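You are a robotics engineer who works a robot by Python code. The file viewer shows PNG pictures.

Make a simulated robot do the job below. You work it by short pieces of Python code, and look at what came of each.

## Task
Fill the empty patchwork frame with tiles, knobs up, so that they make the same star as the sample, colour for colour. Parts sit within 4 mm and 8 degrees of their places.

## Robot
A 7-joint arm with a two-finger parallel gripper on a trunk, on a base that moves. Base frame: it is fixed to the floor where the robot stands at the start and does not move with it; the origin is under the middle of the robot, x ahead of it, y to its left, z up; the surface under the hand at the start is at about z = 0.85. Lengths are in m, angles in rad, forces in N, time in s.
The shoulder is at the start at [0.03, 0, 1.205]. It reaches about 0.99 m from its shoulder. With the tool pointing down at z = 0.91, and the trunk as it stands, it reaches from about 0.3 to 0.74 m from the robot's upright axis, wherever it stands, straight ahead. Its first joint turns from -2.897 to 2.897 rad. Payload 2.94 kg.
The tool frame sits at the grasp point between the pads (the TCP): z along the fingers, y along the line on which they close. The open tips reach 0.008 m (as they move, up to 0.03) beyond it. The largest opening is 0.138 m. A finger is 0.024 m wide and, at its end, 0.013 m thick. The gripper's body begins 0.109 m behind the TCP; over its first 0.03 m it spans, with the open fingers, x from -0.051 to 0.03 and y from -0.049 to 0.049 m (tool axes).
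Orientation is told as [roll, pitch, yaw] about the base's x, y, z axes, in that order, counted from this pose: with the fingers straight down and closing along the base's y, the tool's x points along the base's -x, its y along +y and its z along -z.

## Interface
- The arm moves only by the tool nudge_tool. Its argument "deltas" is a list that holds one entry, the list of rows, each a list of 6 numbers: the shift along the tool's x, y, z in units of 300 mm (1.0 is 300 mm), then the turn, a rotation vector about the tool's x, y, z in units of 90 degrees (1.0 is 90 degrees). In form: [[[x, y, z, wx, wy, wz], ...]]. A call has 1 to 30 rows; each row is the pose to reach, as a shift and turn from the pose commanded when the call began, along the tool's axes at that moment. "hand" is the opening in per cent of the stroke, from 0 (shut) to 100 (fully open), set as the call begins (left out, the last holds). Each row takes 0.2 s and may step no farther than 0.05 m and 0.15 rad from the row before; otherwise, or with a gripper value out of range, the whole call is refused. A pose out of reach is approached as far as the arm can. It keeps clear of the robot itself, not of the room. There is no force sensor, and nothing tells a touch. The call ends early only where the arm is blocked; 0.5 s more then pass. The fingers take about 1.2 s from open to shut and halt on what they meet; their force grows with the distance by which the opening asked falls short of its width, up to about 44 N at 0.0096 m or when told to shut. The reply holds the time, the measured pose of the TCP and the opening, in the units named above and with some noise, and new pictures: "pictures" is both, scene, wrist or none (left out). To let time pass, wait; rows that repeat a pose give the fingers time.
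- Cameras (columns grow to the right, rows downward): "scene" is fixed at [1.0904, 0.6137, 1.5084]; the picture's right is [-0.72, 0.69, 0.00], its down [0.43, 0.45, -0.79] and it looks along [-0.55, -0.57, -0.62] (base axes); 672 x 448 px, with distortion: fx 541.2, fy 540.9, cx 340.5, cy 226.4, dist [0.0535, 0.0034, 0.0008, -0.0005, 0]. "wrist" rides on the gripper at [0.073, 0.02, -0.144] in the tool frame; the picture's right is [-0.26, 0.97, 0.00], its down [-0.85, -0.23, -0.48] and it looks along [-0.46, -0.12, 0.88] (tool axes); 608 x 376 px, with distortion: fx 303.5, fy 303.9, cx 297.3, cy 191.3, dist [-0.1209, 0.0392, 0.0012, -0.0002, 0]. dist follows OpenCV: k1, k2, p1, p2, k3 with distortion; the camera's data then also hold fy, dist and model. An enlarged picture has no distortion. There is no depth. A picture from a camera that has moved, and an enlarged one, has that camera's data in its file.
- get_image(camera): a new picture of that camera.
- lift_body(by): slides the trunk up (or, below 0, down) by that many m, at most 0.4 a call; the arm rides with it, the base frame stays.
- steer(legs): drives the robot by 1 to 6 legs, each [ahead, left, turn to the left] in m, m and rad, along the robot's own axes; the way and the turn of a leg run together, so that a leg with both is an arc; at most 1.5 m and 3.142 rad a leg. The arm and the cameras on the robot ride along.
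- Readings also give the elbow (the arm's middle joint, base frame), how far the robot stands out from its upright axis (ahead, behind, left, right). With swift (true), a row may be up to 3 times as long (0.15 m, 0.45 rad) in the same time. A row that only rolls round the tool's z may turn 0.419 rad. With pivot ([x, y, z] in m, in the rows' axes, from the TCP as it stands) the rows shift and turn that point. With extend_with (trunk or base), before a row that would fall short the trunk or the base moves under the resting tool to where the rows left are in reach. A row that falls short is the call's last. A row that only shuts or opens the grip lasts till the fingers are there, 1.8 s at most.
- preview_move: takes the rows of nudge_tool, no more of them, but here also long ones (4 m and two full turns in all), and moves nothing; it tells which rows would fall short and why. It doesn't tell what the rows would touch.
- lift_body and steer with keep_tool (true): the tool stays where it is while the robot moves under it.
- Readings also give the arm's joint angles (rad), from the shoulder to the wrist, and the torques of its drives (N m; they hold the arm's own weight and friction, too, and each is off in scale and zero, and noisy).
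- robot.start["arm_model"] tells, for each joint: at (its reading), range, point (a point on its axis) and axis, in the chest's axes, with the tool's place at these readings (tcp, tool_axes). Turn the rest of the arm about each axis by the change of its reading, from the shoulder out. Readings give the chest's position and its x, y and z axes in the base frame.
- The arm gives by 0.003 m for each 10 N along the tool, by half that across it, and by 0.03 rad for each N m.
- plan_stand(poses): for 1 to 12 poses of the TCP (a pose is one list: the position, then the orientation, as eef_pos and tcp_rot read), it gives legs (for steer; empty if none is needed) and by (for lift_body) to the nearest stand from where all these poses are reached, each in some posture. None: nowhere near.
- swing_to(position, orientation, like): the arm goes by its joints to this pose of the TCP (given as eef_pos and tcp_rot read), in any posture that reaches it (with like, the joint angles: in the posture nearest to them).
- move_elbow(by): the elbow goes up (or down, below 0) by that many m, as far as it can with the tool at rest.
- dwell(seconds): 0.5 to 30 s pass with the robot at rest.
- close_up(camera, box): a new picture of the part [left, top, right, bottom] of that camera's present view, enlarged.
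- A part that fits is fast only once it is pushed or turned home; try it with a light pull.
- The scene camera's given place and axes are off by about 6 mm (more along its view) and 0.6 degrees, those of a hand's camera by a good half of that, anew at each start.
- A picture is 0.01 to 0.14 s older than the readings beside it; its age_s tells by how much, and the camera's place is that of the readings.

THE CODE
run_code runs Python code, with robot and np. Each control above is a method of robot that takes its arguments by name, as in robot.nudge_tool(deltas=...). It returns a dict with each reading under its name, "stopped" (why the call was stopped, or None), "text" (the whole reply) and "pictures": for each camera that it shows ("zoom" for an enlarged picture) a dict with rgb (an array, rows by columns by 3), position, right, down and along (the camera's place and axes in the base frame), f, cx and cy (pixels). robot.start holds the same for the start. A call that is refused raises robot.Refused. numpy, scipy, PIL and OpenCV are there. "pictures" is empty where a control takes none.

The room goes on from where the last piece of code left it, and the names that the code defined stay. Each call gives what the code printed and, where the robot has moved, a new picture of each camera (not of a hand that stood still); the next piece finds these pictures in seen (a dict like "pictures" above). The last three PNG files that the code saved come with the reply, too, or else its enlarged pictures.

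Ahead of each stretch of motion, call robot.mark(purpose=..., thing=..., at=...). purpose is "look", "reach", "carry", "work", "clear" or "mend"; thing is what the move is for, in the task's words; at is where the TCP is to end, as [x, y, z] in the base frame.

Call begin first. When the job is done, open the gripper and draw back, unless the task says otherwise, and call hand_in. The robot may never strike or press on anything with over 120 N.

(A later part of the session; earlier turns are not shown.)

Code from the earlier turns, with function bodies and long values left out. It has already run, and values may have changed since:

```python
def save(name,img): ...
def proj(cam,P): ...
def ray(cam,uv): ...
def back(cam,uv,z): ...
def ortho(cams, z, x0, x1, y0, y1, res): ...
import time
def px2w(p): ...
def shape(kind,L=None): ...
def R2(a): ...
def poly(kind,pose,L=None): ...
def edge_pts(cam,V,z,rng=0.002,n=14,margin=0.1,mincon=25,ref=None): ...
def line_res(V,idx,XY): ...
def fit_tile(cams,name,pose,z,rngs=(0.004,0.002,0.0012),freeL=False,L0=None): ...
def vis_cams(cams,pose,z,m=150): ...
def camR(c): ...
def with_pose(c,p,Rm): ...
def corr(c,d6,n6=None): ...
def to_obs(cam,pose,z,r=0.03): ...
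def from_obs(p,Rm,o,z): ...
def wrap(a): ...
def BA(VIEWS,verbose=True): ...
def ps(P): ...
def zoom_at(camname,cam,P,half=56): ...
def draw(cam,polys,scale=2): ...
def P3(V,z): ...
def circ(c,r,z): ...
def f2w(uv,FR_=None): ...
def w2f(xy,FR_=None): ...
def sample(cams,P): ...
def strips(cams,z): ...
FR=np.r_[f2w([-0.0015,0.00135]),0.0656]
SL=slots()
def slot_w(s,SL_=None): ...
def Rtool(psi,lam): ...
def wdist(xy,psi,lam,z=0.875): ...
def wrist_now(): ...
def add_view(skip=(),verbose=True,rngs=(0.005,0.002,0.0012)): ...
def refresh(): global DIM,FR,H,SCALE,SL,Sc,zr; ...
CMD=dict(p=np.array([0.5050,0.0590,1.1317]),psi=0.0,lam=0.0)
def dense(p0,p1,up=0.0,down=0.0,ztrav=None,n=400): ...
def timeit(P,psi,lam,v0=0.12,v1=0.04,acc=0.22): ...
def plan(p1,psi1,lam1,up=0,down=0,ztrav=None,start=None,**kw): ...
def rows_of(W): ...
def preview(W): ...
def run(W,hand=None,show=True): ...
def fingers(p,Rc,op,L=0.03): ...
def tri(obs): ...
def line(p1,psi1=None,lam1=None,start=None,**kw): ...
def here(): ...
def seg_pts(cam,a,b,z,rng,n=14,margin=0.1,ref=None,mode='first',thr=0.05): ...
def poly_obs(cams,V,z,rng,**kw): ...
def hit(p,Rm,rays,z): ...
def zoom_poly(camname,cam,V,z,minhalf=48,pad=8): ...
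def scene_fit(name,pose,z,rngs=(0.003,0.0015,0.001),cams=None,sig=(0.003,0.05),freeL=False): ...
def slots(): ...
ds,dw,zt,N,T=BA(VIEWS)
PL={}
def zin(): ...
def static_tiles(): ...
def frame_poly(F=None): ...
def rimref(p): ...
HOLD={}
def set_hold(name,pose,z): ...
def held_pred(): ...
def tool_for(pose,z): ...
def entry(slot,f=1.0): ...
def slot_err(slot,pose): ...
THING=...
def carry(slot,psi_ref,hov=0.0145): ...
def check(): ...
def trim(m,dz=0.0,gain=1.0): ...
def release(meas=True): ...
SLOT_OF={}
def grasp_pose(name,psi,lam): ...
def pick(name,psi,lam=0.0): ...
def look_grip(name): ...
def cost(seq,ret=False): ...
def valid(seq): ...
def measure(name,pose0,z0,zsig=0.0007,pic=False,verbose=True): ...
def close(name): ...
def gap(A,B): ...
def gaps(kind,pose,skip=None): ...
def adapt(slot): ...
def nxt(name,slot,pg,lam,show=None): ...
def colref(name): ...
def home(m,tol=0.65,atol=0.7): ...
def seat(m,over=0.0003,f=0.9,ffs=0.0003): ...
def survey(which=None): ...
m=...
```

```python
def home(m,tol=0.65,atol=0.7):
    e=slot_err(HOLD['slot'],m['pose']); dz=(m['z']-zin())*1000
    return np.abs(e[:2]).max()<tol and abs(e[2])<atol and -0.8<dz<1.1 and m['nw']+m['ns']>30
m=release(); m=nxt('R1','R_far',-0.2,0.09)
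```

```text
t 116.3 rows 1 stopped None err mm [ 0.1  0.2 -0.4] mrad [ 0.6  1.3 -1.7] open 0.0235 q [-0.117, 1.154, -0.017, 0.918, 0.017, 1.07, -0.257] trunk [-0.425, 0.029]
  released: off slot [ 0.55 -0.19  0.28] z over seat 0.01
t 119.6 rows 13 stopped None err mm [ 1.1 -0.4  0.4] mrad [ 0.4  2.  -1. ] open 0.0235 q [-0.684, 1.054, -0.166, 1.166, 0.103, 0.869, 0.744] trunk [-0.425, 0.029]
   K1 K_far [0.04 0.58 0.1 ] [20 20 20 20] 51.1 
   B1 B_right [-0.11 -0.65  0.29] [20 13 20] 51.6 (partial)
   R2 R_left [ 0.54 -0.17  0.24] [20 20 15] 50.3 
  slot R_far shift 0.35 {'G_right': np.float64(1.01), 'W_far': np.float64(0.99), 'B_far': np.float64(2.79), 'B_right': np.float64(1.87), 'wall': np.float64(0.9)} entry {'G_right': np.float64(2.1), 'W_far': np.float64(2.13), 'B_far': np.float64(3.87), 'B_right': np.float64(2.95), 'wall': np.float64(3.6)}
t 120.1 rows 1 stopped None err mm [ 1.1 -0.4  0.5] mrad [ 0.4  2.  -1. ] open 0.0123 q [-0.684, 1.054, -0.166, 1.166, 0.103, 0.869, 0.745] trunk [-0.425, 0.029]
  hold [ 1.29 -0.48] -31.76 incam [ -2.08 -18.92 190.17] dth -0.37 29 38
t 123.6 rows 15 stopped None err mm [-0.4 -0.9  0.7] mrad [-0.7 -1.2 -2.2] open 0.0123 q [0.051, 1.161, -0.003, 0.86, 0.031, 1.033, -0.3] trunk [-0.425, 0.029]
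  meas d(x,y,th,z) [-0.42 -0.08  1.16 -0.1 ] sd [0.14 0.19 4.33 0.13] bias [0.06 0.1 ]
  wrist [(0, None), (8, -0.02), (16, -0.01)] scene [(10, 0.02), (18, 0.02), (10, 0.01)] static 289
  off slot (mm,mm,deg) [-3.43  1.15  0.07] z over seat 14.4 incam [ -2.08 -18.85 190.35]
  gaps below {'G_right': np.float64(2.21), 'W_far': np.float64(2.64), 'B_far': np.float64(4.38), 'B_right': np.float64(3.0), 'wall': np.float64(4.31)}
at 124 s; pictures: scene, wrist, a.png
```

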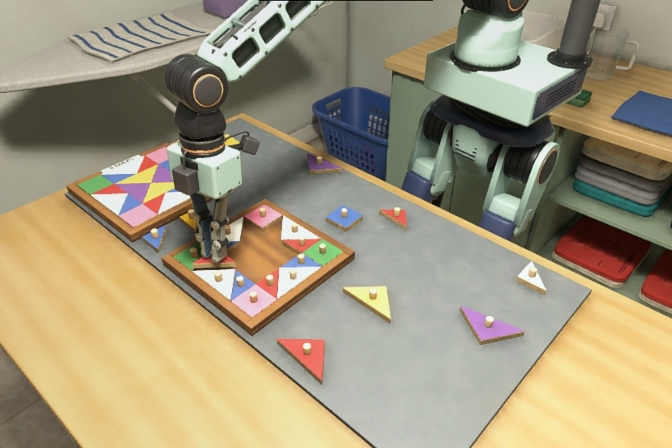

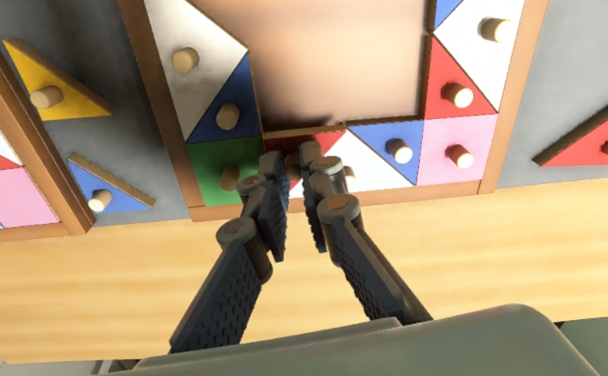

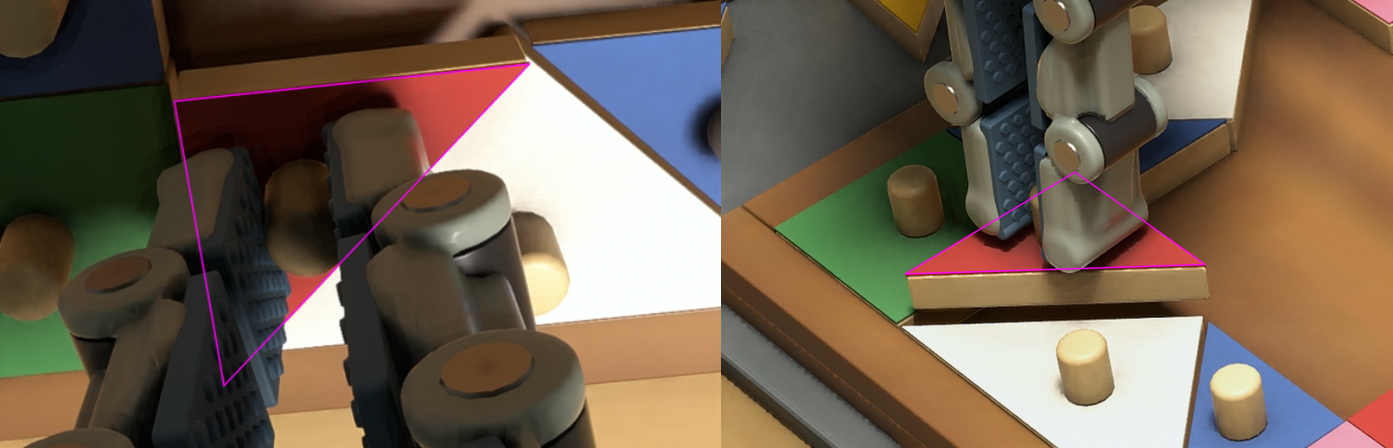

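```python
def release(hand=17):
    name=HOLD['name']; slot=HOLD['slot']; pose,z=held_pred()
    robot.mark(purpose='clear',thing=THING[name[0]],at=[float(x) for x in CMD['p']])
    run(here(),hand=hand); time.sleep(0.4)
    m=measure(name,pose,zin(),zsig=0.0004,pic=True,verbose=False); print('  released: off slot',np.round(slot_err(slot,m['pose']),2),'z over seat',round((m['z']-zin())*1000,2))
    PL[name]=m['pose']; SLOT_OF[name]=slot; return m
def pick(name,psi,lam=0.0,off=(0,0)):
    p=grasp_pose(name,psi,lam)+np.r_[off,0]
    W=plan(p,psi,lam,up=0.016,down=0.022,ztrav=max(CMD['p'][2]+0.034,p[2]+0.04))
    t=preview(W)
    if 'every row is in reach' not in t: print(t); raise RuntimeError('reach')
    robot.mark(purpose='reach',thing=THING[name[0]],at=[float(x) for x in p])
    run(W); time.sleep(0.3)
print(wdist(T['B3'][:2],0.03,0.24))
m=seat(m); print(gaps('S',m['pose']),home(m))
if home(m):
    m=release(15.5); pick('B3',0.03,0.24,off=(0,0.0006)); survey(); look_grip('B3')
```

```text
(np.float64(0.6837192582226094), np.float64(-0.2686286366988344))
t 124.7 rows 4 stopped None err mm [1.  0.4 0.8] mrad [ 1.2 -0.7 -1.9] open 0.0123 q [0.052, 1.199, -0.002, 0.822, 0.031, 1.033, -0.3] trunk [-0.425, 0.029]
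  meas d(x,y,th,z) [-0.09  0.55  1.96  0.42] sd [0.14 0.18 4.25 0.12] bias [0.03 0.08]
  wrist [(1, 0.33), (9, 0.01), (14, -0.08)] scene [(9, -0.01), (18, -0.0), (10, 0.04)] static 272
  off slot (mm,mm,deg) [0.25 0.52 0.11] z over seat 0.72 incam [ -1.87 -18.91 190.29]
{'G_right': np.float64(1.6), 'W_far': np.float64(0.51), 'B_far': np.float64(2.57), 'B_right': np.float64(2.35), 'wall': np.float64(0.62)} True
t 125.3 rows 1 stopped None err mm [1.  0.7 0.5] mrad [-1.7 -1.4  2.9] open 0.0208 q [0.052, 1.199, -0.002, 0.824, 0.031, 1.03, -0.305] trunk [-0.425, 0.029]
  released: off slot [0.25 0.9  0.26] z over seat -0.18
t 127.8 rows 10 stopped None err mm [-0.8 -0.8  0.2] mrad [-2.9  0.9  2.3] open 0.0208 q [0.264, 1.26, -0.002, 0.742, 0.087, 0.911, -0.344] trunk [-0.425, 0.029]
   B1 B_right [-0.11 -0.65  0.28] [20 13 20] 51.6 (partial)
   R1 R_far [0.4  1.07 0.26] [15 20 20] 50.7
at 128 s; pictures: scene, wrist, a.png, b.png
```

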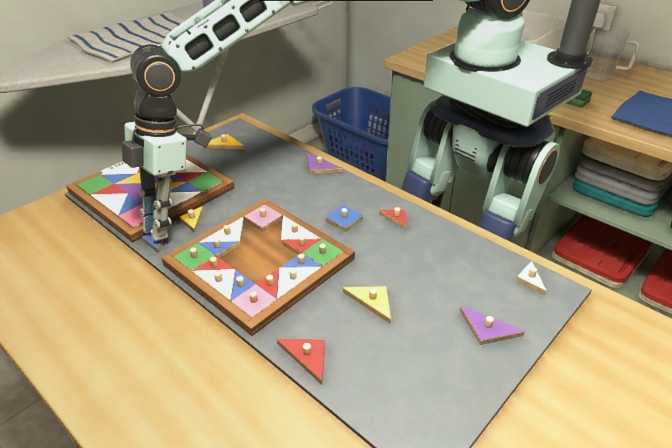

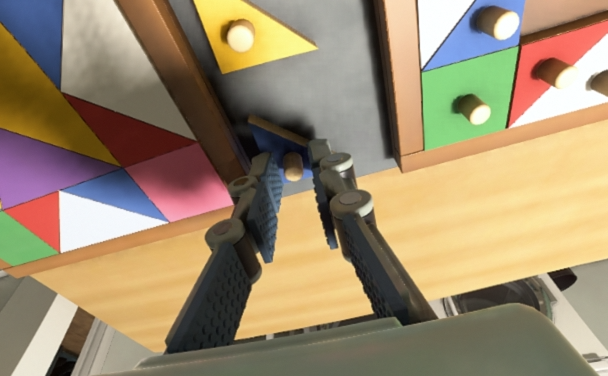

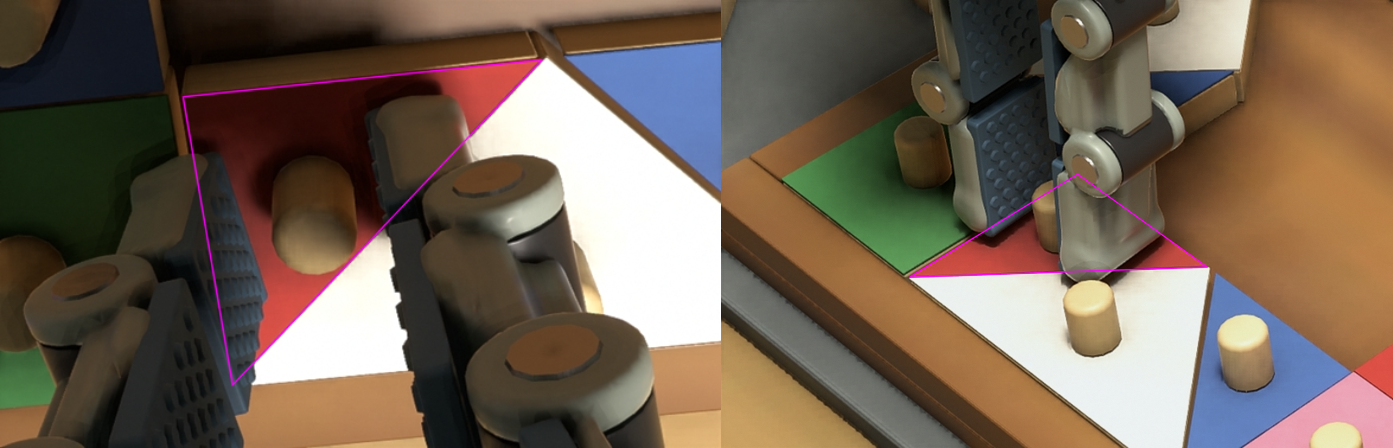

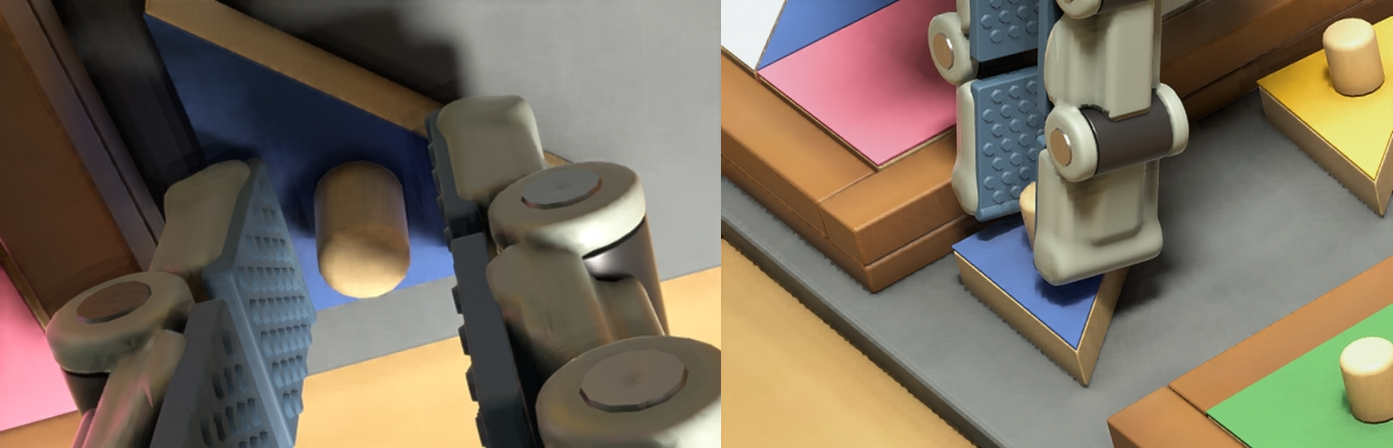

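```python
adapt('B_near'); m=close('B3'); m=carry('B_near',0.04); print(gaps('S',m['pose']))
```

```text
slot B_near shift -0.1 {'K_near': np.float64(0.79), 'W_near': np.float64(0.74), 'R_near': np.float64(3.01), 'wall': np.float64(0.9)} entry {'K_near': np.float64(1.88), 'W_near': np.float64(1.88), 'R_near': np.float64(4.02), 'wall': np.float64(3.6)}
t 128.3 rows 1 stopped None err mm [ 1.1 -1.  -1.3] mrad [-2.9  0.9  2.3] open 0.012 q [0.264, 1.258, -0.002, 0.744, 0.087, 0.911, -0.344] trunk [-0.425, 0.029]
  hold [4.75 0.26] -32.84 incam [ -2.31 -20.32 191.26] dth -0.41 24 38
t 130.8 rows 11 stopped None err mm [ 0.1  0.5 -0.7] mrad [-1.2  3.9 -1.7] open 0.012 q [0.077, 0.723, -0.005, 1.787, 0.087, 0.398, -0.208] trunk [-0.425, 0.029]
  meas d(x,y,th,z) [ 0.55  1.26 -2.75 -0.38] sd [0.13 0.17 4.66 0.16] bias [0.14 0.02]
  wrist [(6, 0.1), (10, 0.19), (11, 0.03)] scene [(24, 0.01), (7, -0.11), (5, 0.04)] static 305
  off slot (mm,mm,deg) [ 3.63  2.42 -0.16] z over seat 14.12 incam [ -2.16 -20.14 191.04]
{'K_near': np.float64(3.31), 'W_near': np.float64(1.68), 'R_near': np.float64(3.82), 'wall': np.float64(4.48)}
at 131 s; pictures: scene, wrist, a.png
```

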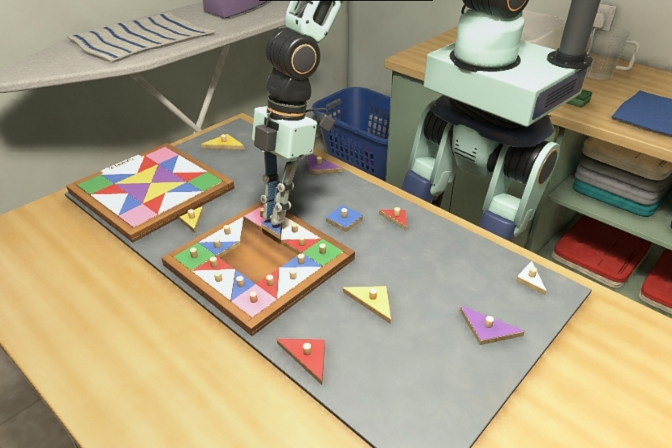

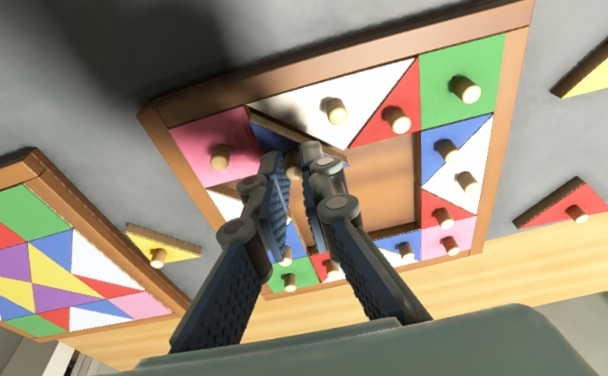

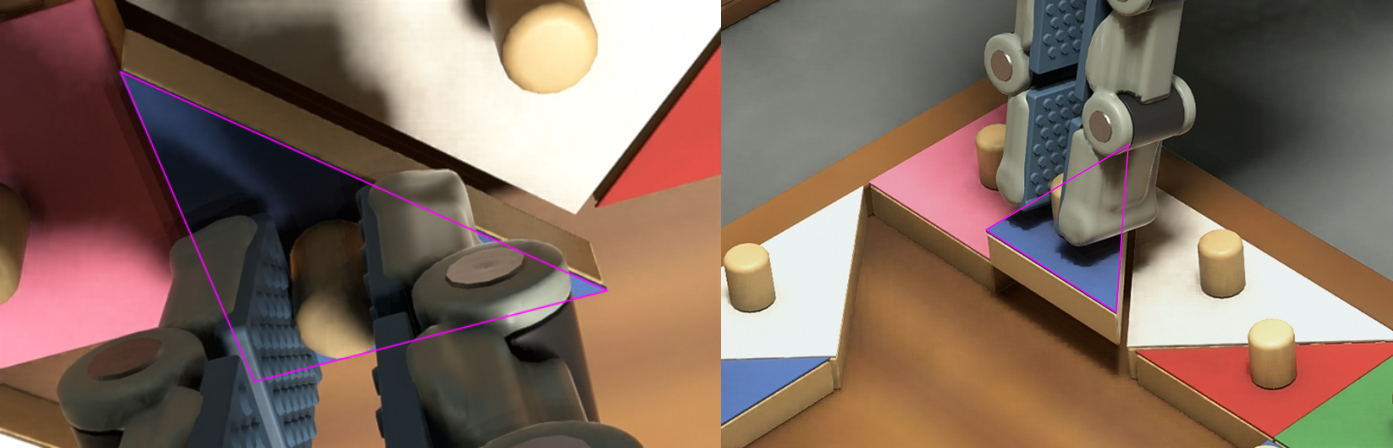

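```python
m=seat(m); print(gaps('S',m['pose']),home(m))
if home(m):
    m=release(16); m=nxt('R4','R_right',0.1,0.0)
```

```text
t 132.0 rows 4 stopped None err mm [0.4 0.3 0.6] mrad [-0.1  2.  -4.2] open 0.012 q [0.089, 0.745, 0.0, 1.798, 0.087, 0.365, -0.218] trunk [-0.425, 0.029]
  meas d(x,y,th,z) [-0.09 -0.71  1.92  0.18] sd [0.13 0.18 4.39 0.17] bias [0.1  0.01]
  wrist [(3, 0.04), (10, 0.01), (11, 0.08)] scene [(24, -0.01), (8, 0.01), (6, -0.02)] static 294
  off slot (mm,mm,deg) [-0.14 -0.7   0.11] z over seat 0.48 incam [ -2.19 -20.19 191.18]
{'K_near': np.float64(0.03), 'W_near': np.float64(1.08), 'R_near': np.float64(3.62), 'wall': np.float64(0.8)} False
at 132 s; pictures: scene, wrist, a.png
```

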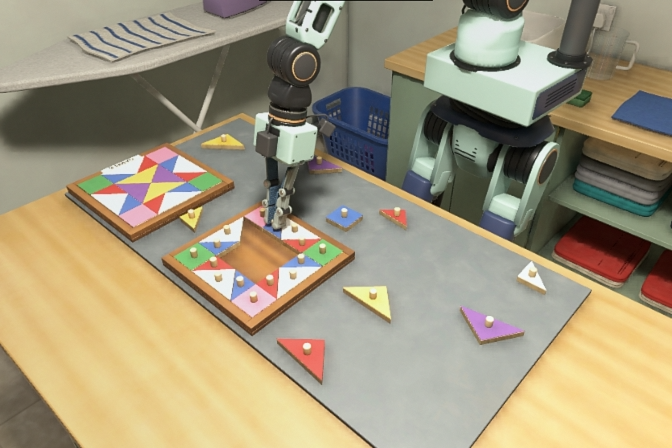

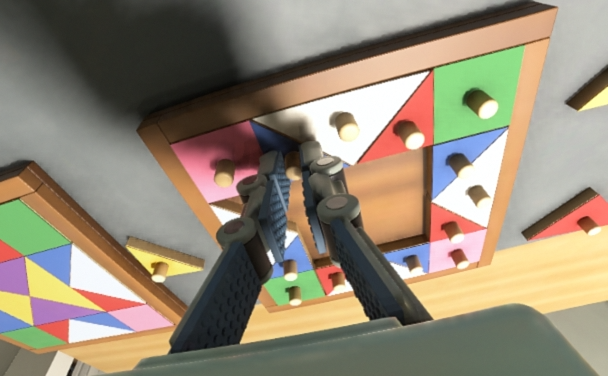

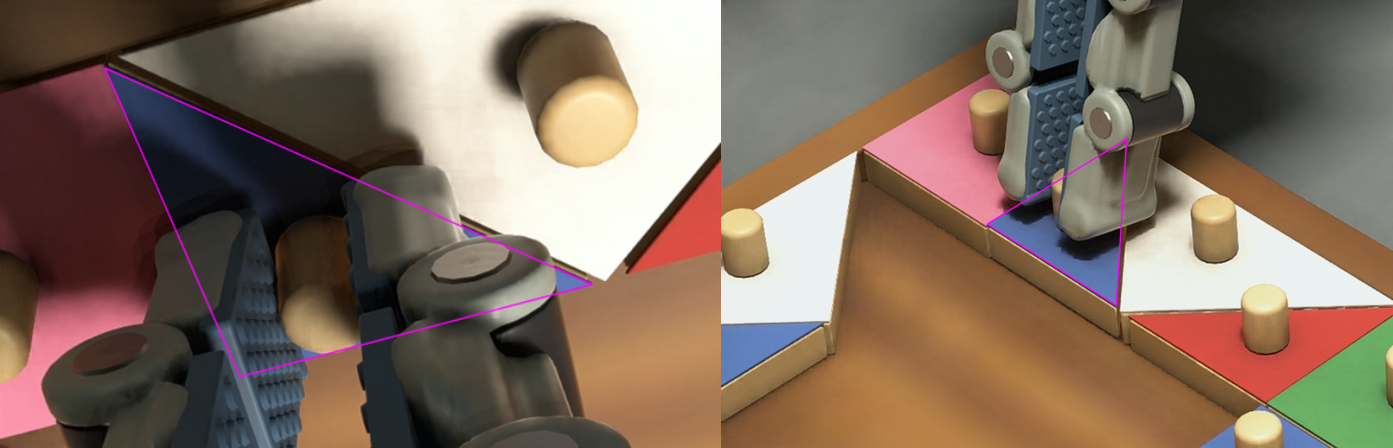

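```python
m=release(16); m=nxt('R4','R_right',0.1,0.0)
```

```text
t 132.5 rows 1 stopped None err mm [0.4 0.1 0.6] mrad [0.9 2.1 4.1] open 0.0216 q [0.094, 0.745, 0.005, 1.798, 0.086, 0.365, -0.227] trunk [-0.425, 0.029]
  released: off slot [-0.14 -0.45  0.03] z over seat 0.1
t 135.2 rows 12 stopped None err mm [ 0.6 -0.6 -0.7] mrad [ 2.2 -1.8  2. ] open 0.0216 q [-0.283, 0.564, -0.059, 2.234, 0.099, 0.344, 0.037] trunk [-0.425, 0.029]
   B1 B_right [-0.11 -0.65  0.28] [20 13 20] 51.6 (partial)
   B3 B_near [-0.28 -0.78  0.04] [20 20 14] 50.8 
  slot R_right shift 0.2 {'K_near': np.float64(0.94), 'W_right': np.float64(0.97), 'B_right': np.float64(2.7), 'B_near': np.float64(1.42), 'wall': np.float64(0.9)} entry {'K_near': np.float64(2.02), 'W_right': np.float64(2.12), 'B_right': np.float64(3.84), 'B_near': np.float64(2.5), 'wall': np.float64(3.6)}
t 136.0 rows 1 stopped None err mm [ 0.5 -0.6 -0.5] mrad [ 2.2 -1.8  2. ] open 0.0118 q [-0.281, 0.564, -0.059, 2.234, 0.099, 0.344, 0.037] trunk [-0.425, 0.029]
  hold [-0.7  -0.71] -30.8 incam [ -1.7  -17.39 189.2 ] dth 0.01 14 35
t 139.0 rows 13 stopped None err mm [-0.7 -0.4  0.3] mrad [ 3.6 -0.   1.4] open 0.0118 q [-0.024, 0.951, -0.236, 1.316, 0.25, 0.901, 0.33] trunk [-0.425, 0.029]
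  meas d(x,y,th,z) [-0.53  0.04  1.75  0.08] sd [0.18 0.21 7.45 0.22] bias [-0.02  0.12]
  wrist [(8, -0.02), (1, 0.2), (8, -0.04)] scene [(7, 0.07), (6, -0.0), (8, -0.09)] static 232
  off slot (mm,mm,deg) [0.67 3.07 0.1 ] z over seat 14.58 incam [ -1.6  -17.47 189.3 ]
  gaps below {'K_near': np.float64(1.59), 'W_right': np.float64(2.61), 'B_right': np.float64(4.46), 'B_near': np.float64(2.06), 'wall': np.float64(3.94)}
at 139 s; pictures: scene, wrist, a.png
```

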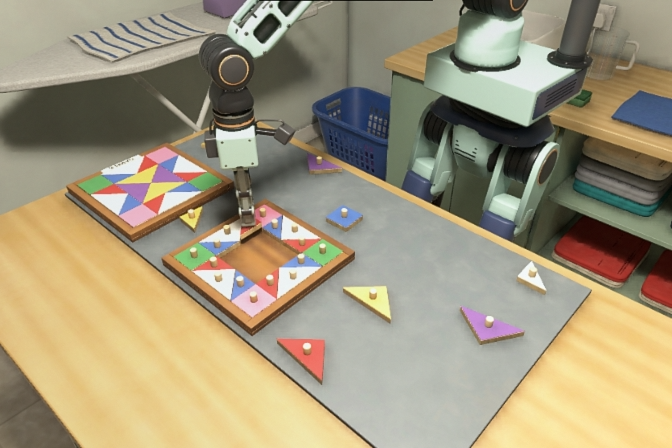

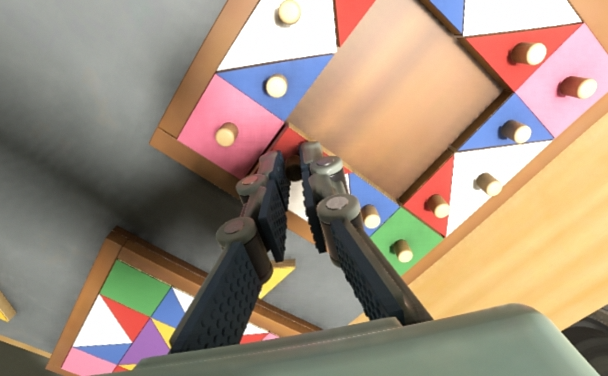

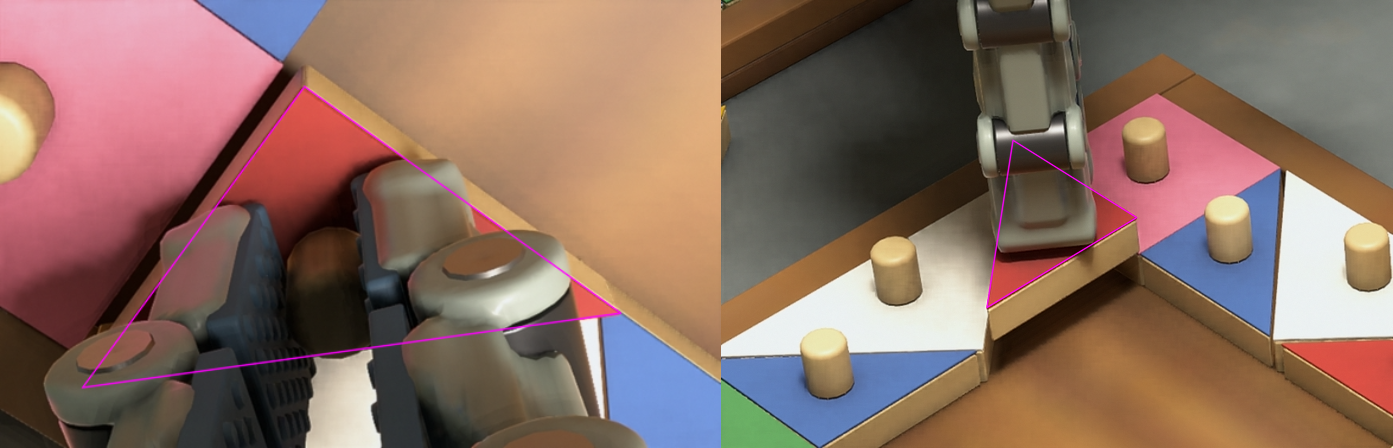

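```python
m=seat(m); print(gaps('S',m['pose']),home(m))
```

```text
t 140.1 rows 4 stopped None err mm [-0.9  0.9 -0.2] mrad [ 5.3 -1.2  3.2] open 0.0118 q [-0.017, 0.974, -0.23, 1.316, 0.253, 0.876, 0.323] trunk [-0.425, 0.029]
  meas d(x,y,th,z) [-0.06  0.55  5.17  0.01] sd [0.16 0.2  5.76 0.2 ] bias [0.03 0.09]
  wrist [(9, 0.03), (1, 0.13), (8, -0.01)] scene [(7, 0.07), (5, 0.01), (15, 0.01)] static 266
  off slot (mm,mm,deg) [0.14 0.52 0.3 ] z over seat 0.31 incam [ -1.59 -17.42 189.33]
{'K_near': np.float64(1.0), 'W_right': np.float64(1.06), 'B_right': np.float64(3.16), 'B_near': np.float64(1.47), 'wall': np.float64(1.34)} True
at 140 s; pictures: scene, wrist, a.png
```

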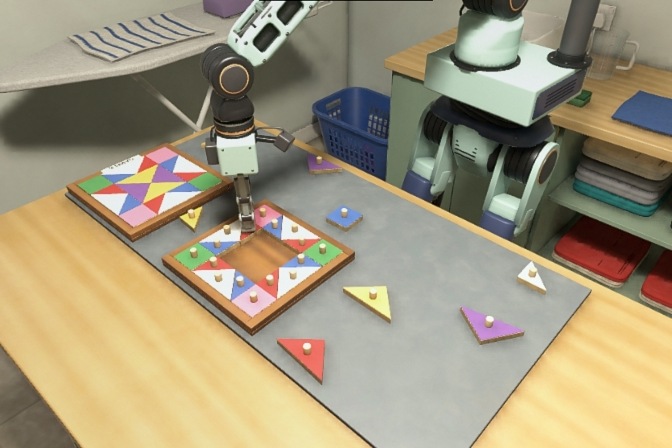

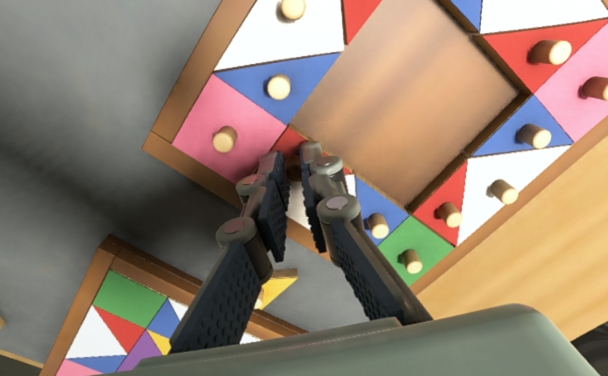

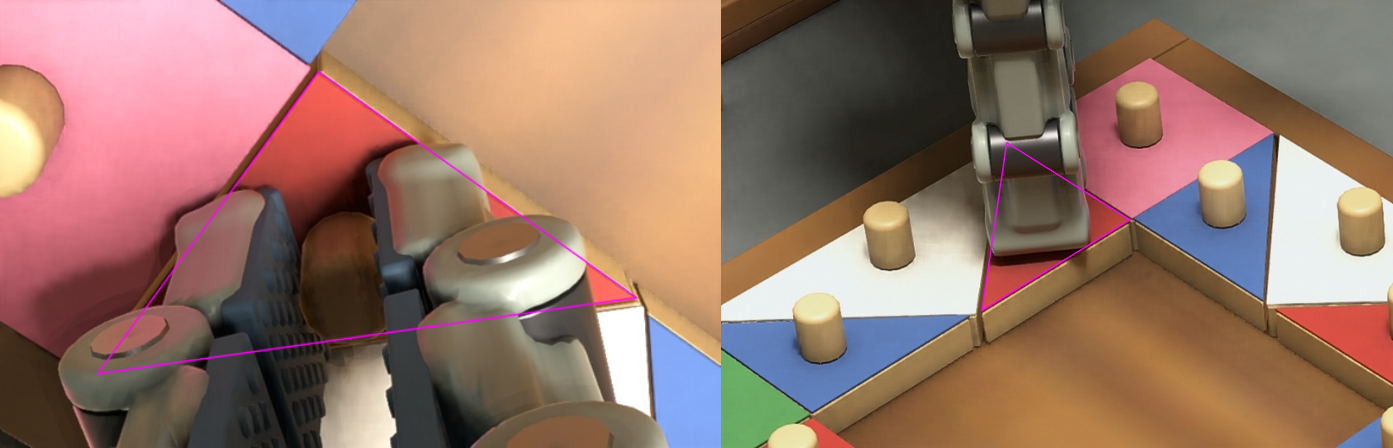

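```python
def adapt_c(slot,du=0.0,last=False):
    kind,p,e=slots()[slot]; k=['far','left','near','right'].index(slot[2:]); out=R2(k*np.pi/2)@[1.,0]
    W_=lambda q: np.r_[f2w(q[:2]),q[2]+FR[2]]
    mg=lambda q: min(gaps(kind,W_(q)).values())
    q=p.copy(); q[0]+=du; q[:2]-=0.0012*out
    ring=lambda q: min(v for n,v in gaps(kind,W_(q)).items() if n[0] not in 'PY')
    for i in range(60):
        q2=q.copy(); q2[:2]+=0.00005*out
        if ring(q2)<0.4: break
        q=q2
    best=None
    for a in np.arange(-0.002,0.00201,0.0002):
        for b in np.arange(-0.002,0.00201,0.0002):
            c=q.copy(); c[:2]+=[a,b]; s=min(mg(c),2.1)-40*np.hypot(a,b)
            if best is None or s>best[0]: best=(s,np.array([a,b]))
    if last: q[:2]+=best[1]; SL[slot]=(kind,q,np.zeros(2))
    else: SL[slot]=(kind,q,best[1])
    print('  slot',slot,np.round(q[:2]*1000,2),gaps(kind,slot_w(slot)),'\n  entry',np.round(SL[slot][2]*1000,1),gaps(kind,entry(slot)))
m=release(17)
pick('Y2',-0.9,0.0); survey(); adapt_c('Y_left',du=0.0007)
m=close('Y2'); m=carry('Y_left',0.0); print(gaps('B',m['pose']))
```

```text
t 140.6 rows 1 stopped None err mm [-0.4  0.5 -0.2] mrad [ 4.1 -2.9 -4.8] open 0.0236 q [-0.017, 0.976, -0.232, 1.314, 0.257, 0.878, 0.33] trunk [-0.425, 0.029]
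  released: off slot [ 0.8  -0.17 -0.27] z over seat 0.04
t 143.7 rows 14 stopped None err mm [-0.8  0.1  0. ] mrad [ 4.2 -0.5 -4. ] open 0.0236 q [0.546, 0.955, -0.278, 1.403, 0.312, 0.829, -0.023] trunk [-0.425, 0.029]
   B1 B_right [-0.11 -0.65  0.28] [20 13 20] 51.6 (partial)
   R4 R_right [ 0.9  -0.37 -0.05] [18 18 20] 51.0 
  slot Y_left [ 0.7  35.34] {'G_left': np.float64(2.94), 'K_far': np.float64(1.26), 'W_left': np.float64(0.54), 'B_far': np.float64(1.61), 'R_near': np.float64(2.92), 'B_left': np.float64(0.69), 'R_left': np.float64(0.44)} 
  entry [-0.6 -1.8] {'G_left': np.float64(2.83), 'K_far': np.float64(2.83), 'W_left': np.float64(2.34), 'B_far': np.float64(2.2), 'R_near': np.float64(2.31), 'B_left': np.float64(2.49), 'R_left': np.float64(2.24)}
t 144.5 rows 1 stopped None err mm [-0.8  0.2  0.1] mrad [ 4.2 -0.5 -4. ] open 0.0121 q [0.546, 0.953, -0.278, 1.405, 0.312, 0.829, -0.023] trunk [-0.425, 0.029]
Traceback (most recent call last):
  File "code48", line 12, in close
    m=measure(name,T[name],zt,zsig=0.0002,pic=True,verbose=False); set_hold(name,m['pose'],zt); print('  hold',np.round(HOLD['d']*1000,2),round(HOLD['dz']*1000,2),'incam',np.round(m['incam']*1000,2),'dth',round(np.degrees(m['pose'][2]-T[name][2]),2),m['nw'],m['ns'])
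  File "code41", line 9, in measure
    hw=zoom_poly('wrist',wc,poly(kind,pose0),z0,pad=14); hs=corr(zoom_poly('scene',Sc,poly(kind,pose0),z0),ds)
                                                            ~~~~^^^^^^^^^^^^^^^^^^^^^^^^^^^^^^^^^^^^^^^^^^^^^^
  File "code8", line 7, in corr
    Rm=camR(c); p=c['position']+Rm@d6[:3]; R_=Rm@Rot.from_rotvec(d6[3:]).as_matrix()
  File "code8", line 3, in camR
    M=np.stack([c['right'],c['down'],c['along']],1); U,_,Vt=np.linalg.svd(M); return U@Vt
                ~^^^^^^^^^
TypeError: 'NoneType' object is not subscriptable
at 145 s; pictures: scene, wrist, a.png
```

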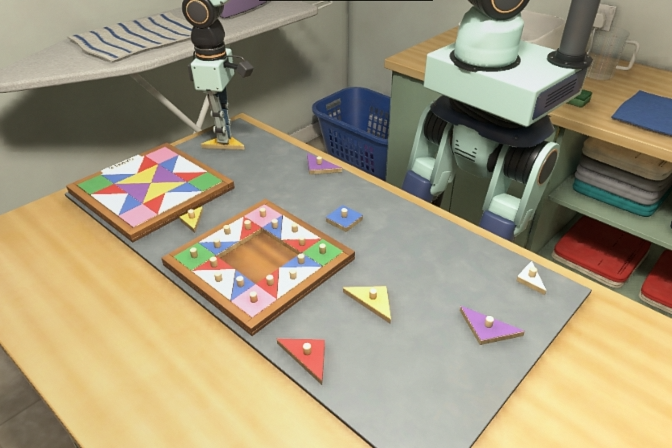

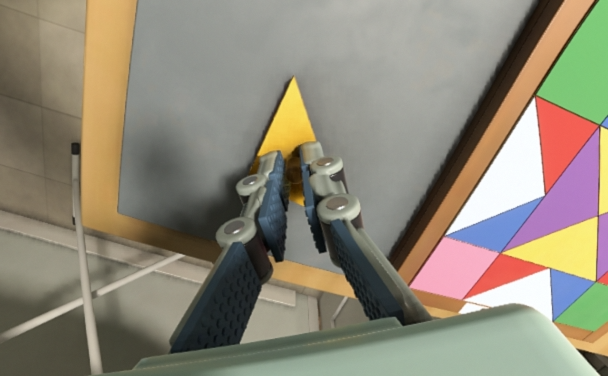

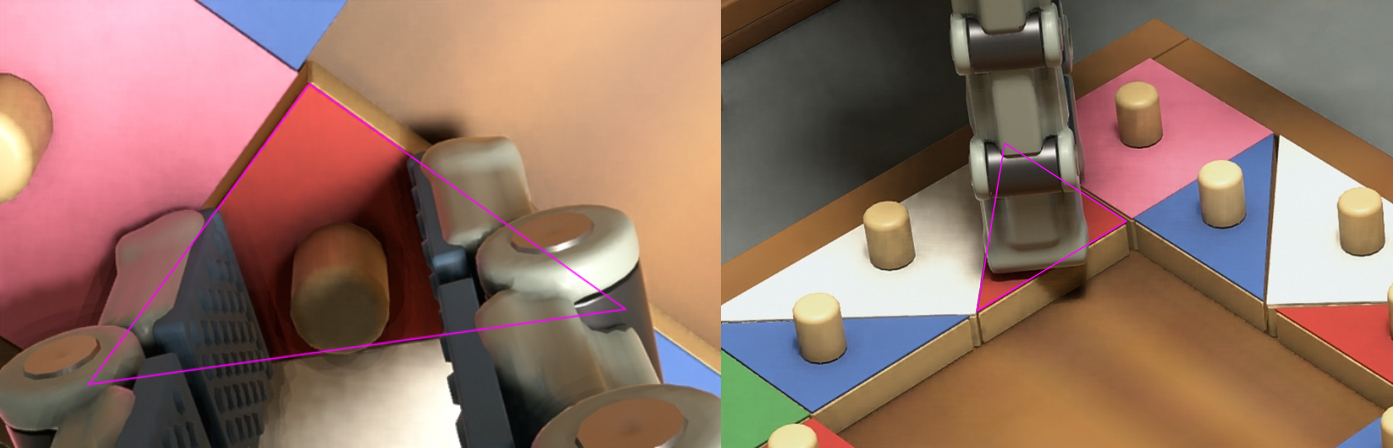

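```python
def zoom_poly(camname,cam,V,z,minhalf=48,pad=8):
    W_,H_=(672,448) if camname=='scene' else (608,376)
    P=P3(V,z); dd=(P-cam['position'])@camR(cam)
    if dd[:,2].min()<0.05 or np.abs(dd[:,0]/dd[:,2]).max()>1.6 or np.abs(dd[:,1]/dd[:,2]).max()>1.1: return None
    uv=proj(cam,P); lo=np.clip(uv.min(0),0,[W_,H_]); hi=np.clip(uv.max(0),0,[W_,H_])
    if camname=='wrist' and (hi-lo).min()<12: return None
    half=int(min(W_//2-1,max(minhalf,(hi-lo)[0]/2+pad,((hi-lo)[1]/2+pad)*W_/H_)))
    return zoom_at(camname,cam,back(cam,(lo+hi)/2,z),half)
m=measure('Y2',T['Y2'],zt,zsig=0.0002,pic=True); set_hold('Y2',m['pose'],zt); print(HOLD,m['incam'])
assert np.abs(HOLD['d']).max()<0.0025 and abs(m['pose'][2]-T['Y2'][2])<0.03
HOLD['d'][1]=-0.0001
m=carry('Y_left',0.0); print(gaps('B',m['pose']))
```

```text
meas d(x,y,th,z) [-0.36 -0.47  1.97  0.01] sd [0.21 0.33 3.14 0.19] bias [0.11 0.13]
  wrist [(4, 0.0), (9, -0.01), (20, 0.02)] scene [(14, 0.01), (19, 0.04), (17, 0.01)] static 0
{'name': 'Y2', 'd': array([-0.0004574 , -0.00077799]), 'dz': np.float64(-0.03079999999999994), 'dth': np.float64(-1.5049903460902874), 'psi_ref': np.float64(-0.6022928636295012), 'slot': 'R_right'} [-0.00108783 -0.01604895  0.18836925]
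t 148.2 rows 16 stopped None err mm [0.4 1.  1.8] mrad [ 0.   1.  -4.5] open 0.0121 q [-0.11, 1.011, -0.103, 1.171, 0.108, 0.965, -0.002] trunk [-0.425, 0.029]
  meas d(x,y,th,z) [ 1.19  0.96 -0.6   0.24] sd [0.15 0.14 2.91 0.17] bias [0.13 0.04]
  wrist [(4, 0.19), (8, -0.01), (13, -0.05)] scene [(24, -0.03), (17, 0.0), (9, 0.01)] static 268
  off slot (mm,mm,deg) [ 0.65 -0.92 -0.03] z over seat 14.74 incam [ -1.24 -16.2  189.59]
{'G_left': np.float64(3.6), 'K_far': np.float64(1.99), 'W_left': np.float64(1.46), 'B_far': np.float64(0.94), 'R_near': np.float64(3.58), 'B_left': np.float64(1.58), 'R_left': np.float64(1.36)}
at 148 s; pictures: scene, wrist, a.png
```

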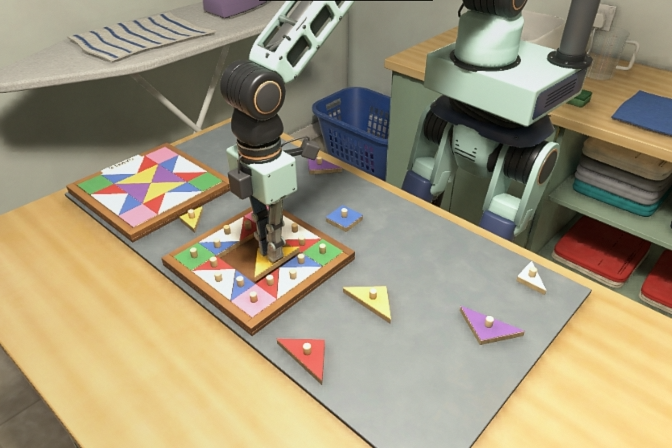

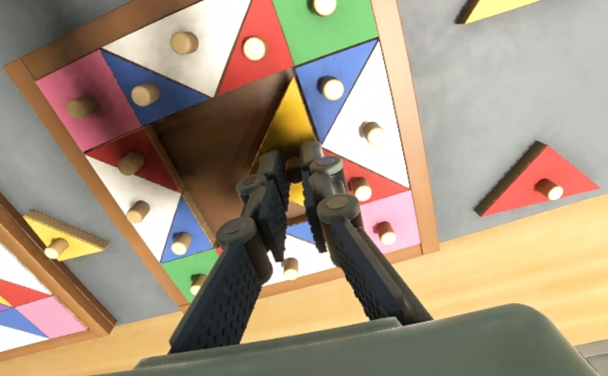

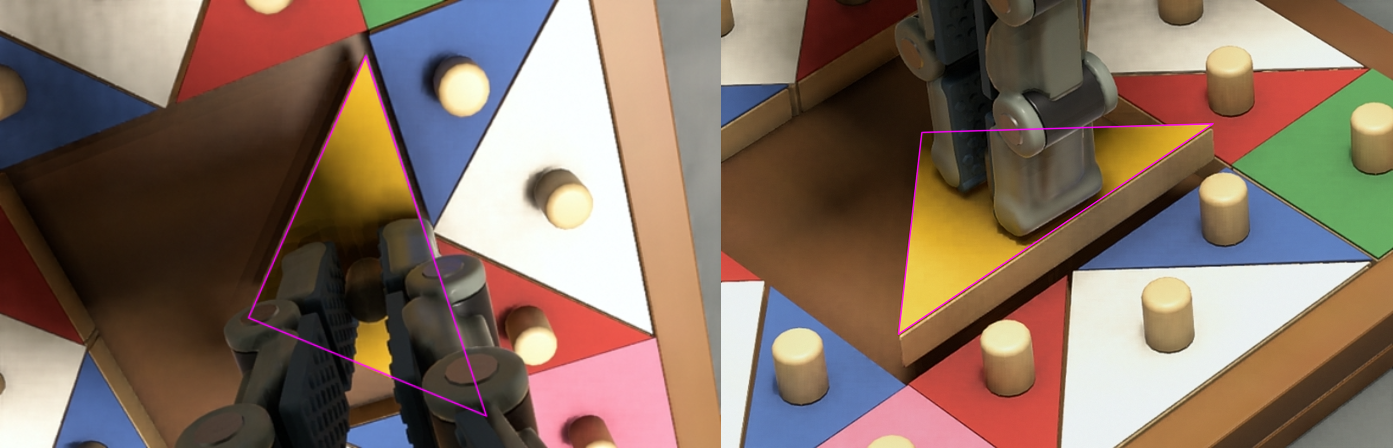

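```python
m=seat(m,f=1.0,ffs=0.0001); print(gaps('B',m['pose']),home(m))
```

```text
t 149.2 rows 4 stopped None err mm [ 0.4 -0.4  0.1] mrad [ 0.   3.  -5.1] open 0.0121 q [-0.11, 1.031, -0.101, 1.176, 0.108, 0.939, -0.002] trunk [-0.425, 0.029]
  meas d(x,y,th,z) [-0.44 -1.   -3.34 -0.13] sd [0.17 0.14 3.15 0.17] bias [0.12 0.08]
  wrist [(4, -0.19), (8, 0.05), (15, 0.24)] scene [(23, 0.03), (17, -0.01), (9, -0.05)] static 271
  off slot (mm,mm,deg) [-0.42 -0.97 -0.19] z over seat 0.17 incam [ -1.67 -16.07 189.79]
{'G_left': np.float64(2.58), 'K_far': np.float64(2.18), 'W_left': np.float64(1.52), 'B_far': np.float64(1.97), 'R_near': np.float64(2.55), 'B_left': np.float64(1.49), 'R_left': np.float64(1.42)} False
at 149 s; pictures: scene, wrist, a.png
```

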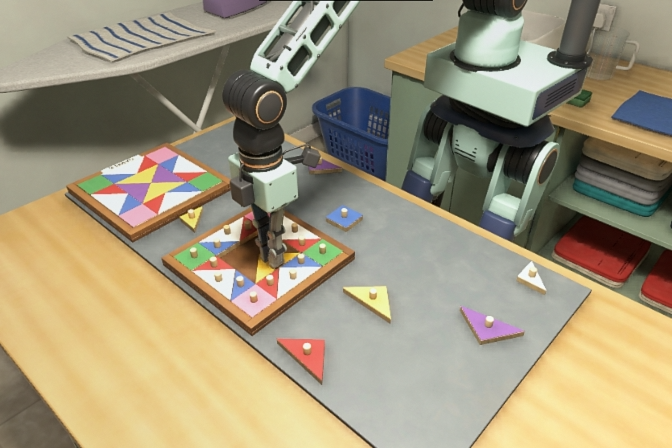

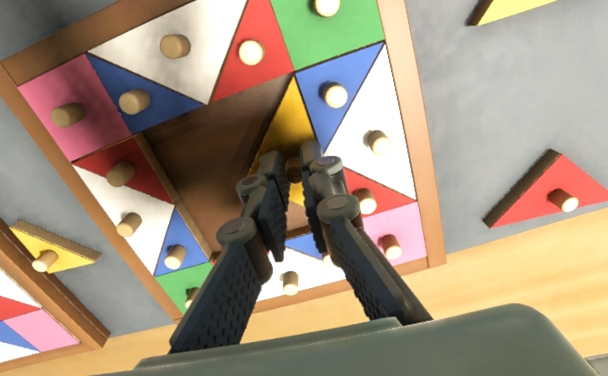

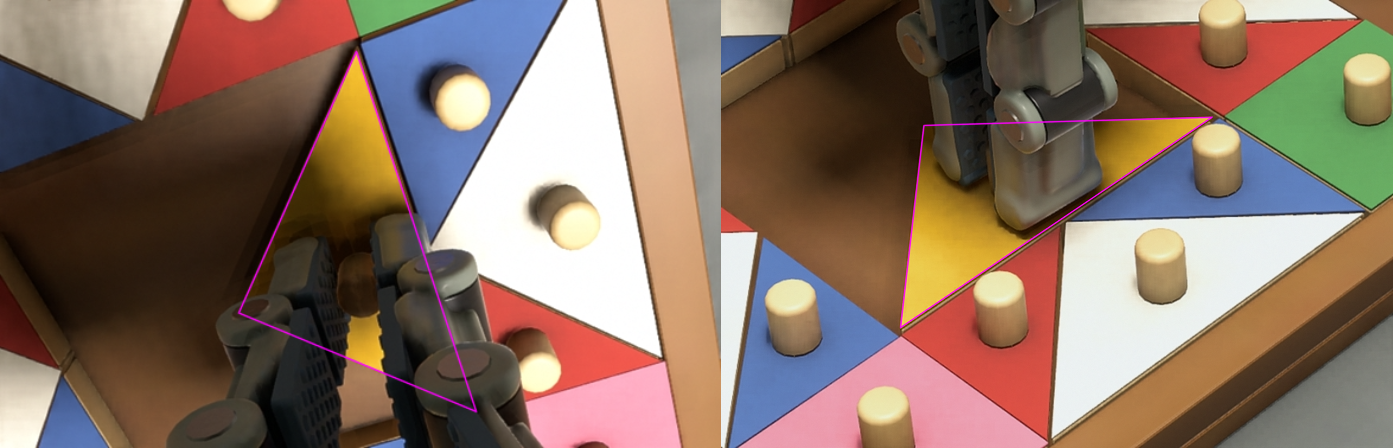

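```python
m=trim(m,dz=0.0001,gain=0.9); print(gaps('B',m['pose']),home(m))
```

```text
t 149.6 rows 1 stopped None err mm [ 0.2 -0.4 -0.1] mrad [3.  1.  1.5] open 0.0121 q [-0.11, 1.033, -0.099, 1.171, 0.106, 0.942, -0.007] trunk [-0.425, 0.029]
  meas d(x,y,th,z) [ 0.56 -0.15  5.81  0.64] sd [0.16 0.14 3.11 0.17] bias [0.12 0.06]
  wrist [(4, -0.01), (8, 0.06), (15, -0.14)] scene [(23, -0.01), (17, -0.01), (9, 0.01)] static 259
  off slot (mm,mm,deg) [ 0.5  -0.28  0.33] z over seat 0.91 incam [ -1.68 -16.19 190.1 ]
{'G_left': np.float64(3.35), 'K_far': np.float64(1.02), 'W_left': np.float64(0.83), 'B_far': np.float64(1.2), 'R_near': np.float64(3.32), 'B_left': np.float64(1.1), 'R_left': np.float64(0.64)} True
at 150 s; pictures: scene, wrist, a.png
```

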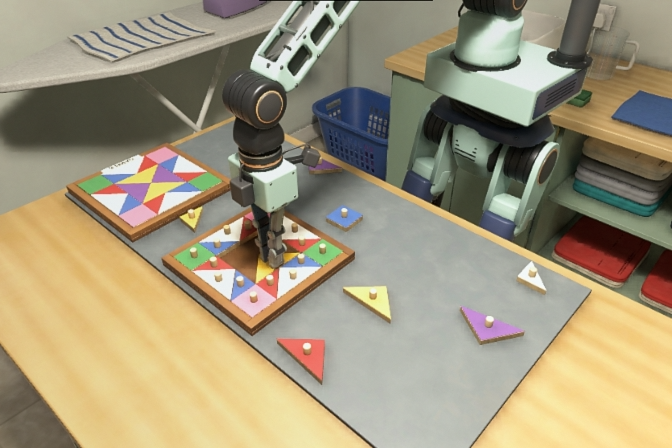

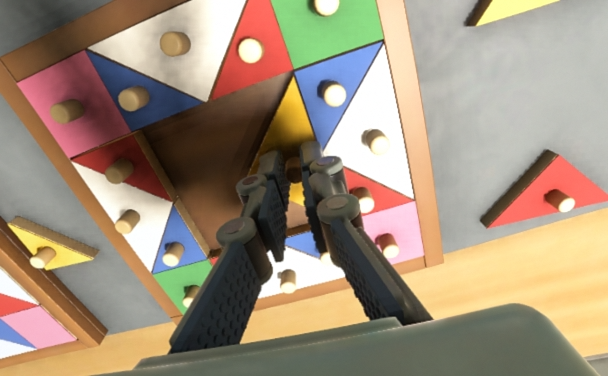

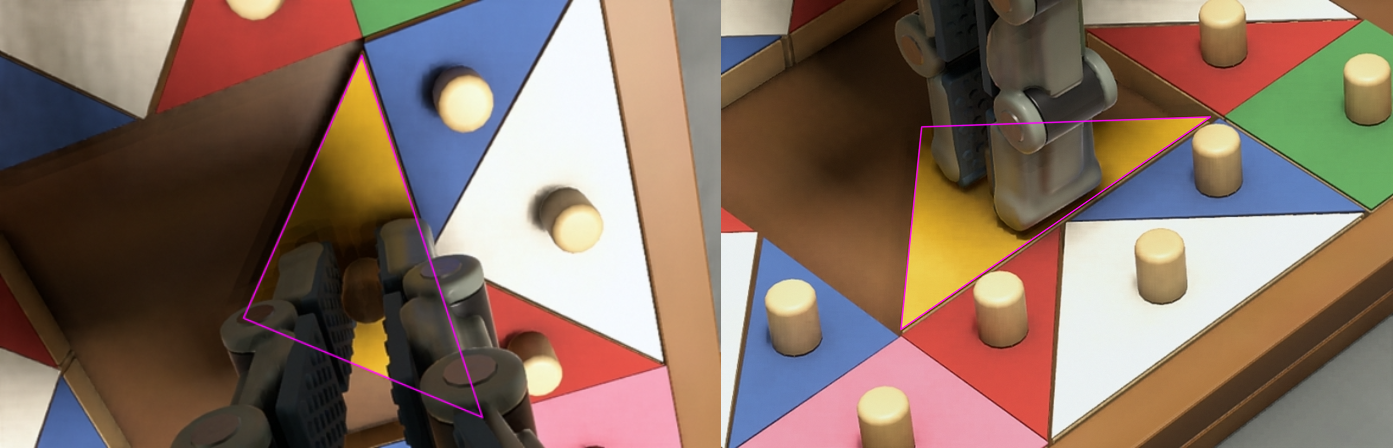

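```python
def adapt_c(slot,du=0.0,dv=0.0,last=False):
    kind,p,e=slots()[slot]; k=['far','left','near','right'].index(slot[2:]); out=R2(k*np.pi/2)@[1.,0]
    W_=lambda q: np.r_[f2w(q[:2]),q[2]+FR[2]]
    mg=lambda q: min(gaps(kind,W_(q)).values())
    q=p.copy(); q[:2]+=[du,dv]; q[:2]-=0.0012*out
    ring=lambda q: min(v for n,v in gaps(kind,W_(q)).items() if n[0] not in 'PY')
    for i in range(60):
        q2=q.copy(); q2[:2]+=0.00005*out
        if ring(q2)<0.25: break
        q=q2
    best=None
    for a in np.arange(-0.002,0.00201,0.0002):
        for b in np.arange(-0.002,0.00201,0.0002):
            c=q.copy(); c[:2]+=[a,b]; s=min(mg(c),2.1)-40*np.hypot(a,b)
            if best is None or s>best[0]: best=(s,np.array([a,b]))
    if last: q[:2]+=best[1]; SL[slot]=(kind,q,np.zeros(2))
    else: SL[slot]=(kind,q,best[1])
    fl=lambda g:{k:float(v) for k,v in g.items()}
    print('  slot',slot,np.round(q[:2]*1000,2),fl(gaps(kind,slot_w(slot))),'\n  entry',np.round(SL[slot][2]*1000,1),fl(gaps(kind,entry(slot))))
m=release(17)
pick('P1',-1.1,0.0); survey(); adapt_c('P_far',dv=0.0)
st=dict(p=CMD['p'],psi=CMD['psi'],lam=0); print(len(plan(np.r_[slot_w('P_far')[:2],zin()+0.0145+0.031],1.83,0,up=0.018,down=0.013,ztrav=zin()+0.071,start=st)))
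m=close('P1')
```

```text
t 150.2 rows 1 stopped None err mm [ 0.5 -0.3  0.1] mrad [3.  1.  1.5] open 0.0235 q [-0.11, 1.033, -0.098, 1.173, 0.106, 0.942, -0.007] trunk [-0.425, 0.029]
  released: off slot [ 0.32 -0.18  0.47] z over seat -0.17
t 153.6 rows 15 stopped None err mm [-0.1  0.5 -0.8] mrad [ 2.7 -5.3  1. ] open 0.0235 q [-0.859, 0.986, -0.321, 1.347, 0.354, 0.859, 1.541] trunk [-0.425, 0.029]
   B1 B_right [-0.11 -0.65  0.28] [20 13 20] 51.6 (partial)
   B2 B_left [ 0.5  -0.24  0.2 ] [17 20 17] 50.7 
   Y2 Y_left [0.49 0.01 0.53] [20 20 20] 72.2 
  slot P_far [35.69  0.  ] {'G_right': 1.98, 'K_far': 2.41, 'W_far': 0.29, 'B_far': 0.36, 'B_right': 2.69, 'R_left': 2.13, 'R_far': 0.65, 'Y_left': 1.15} 
  entry [-1.  -1.2] {'G_right': 1.29, 'K_far': 3.61, 'W_far': 1.29, 'B_far': 1.36, 'B_right': 1.5, 'R_left': 3.33, 'R_far': 1.65, 'Y_left': 1.29}
27
t 154.3 rows 1 stopped None err mm [ 0.3  0.5 -0.1] mrad [ 2.7 -5.3  1. ] open 0.012 q [-0.857, 0.986, -0.321, 1.347, 0.354, 0.86, 1.539] trunk [-0.425, 0.029]
  hold [-0.68 -0.18] -30.8 incam [ -2.21 -19.01 188.85] dth -0.2 38 64
at 154 s; pictures: scene, wrist, a.png
```

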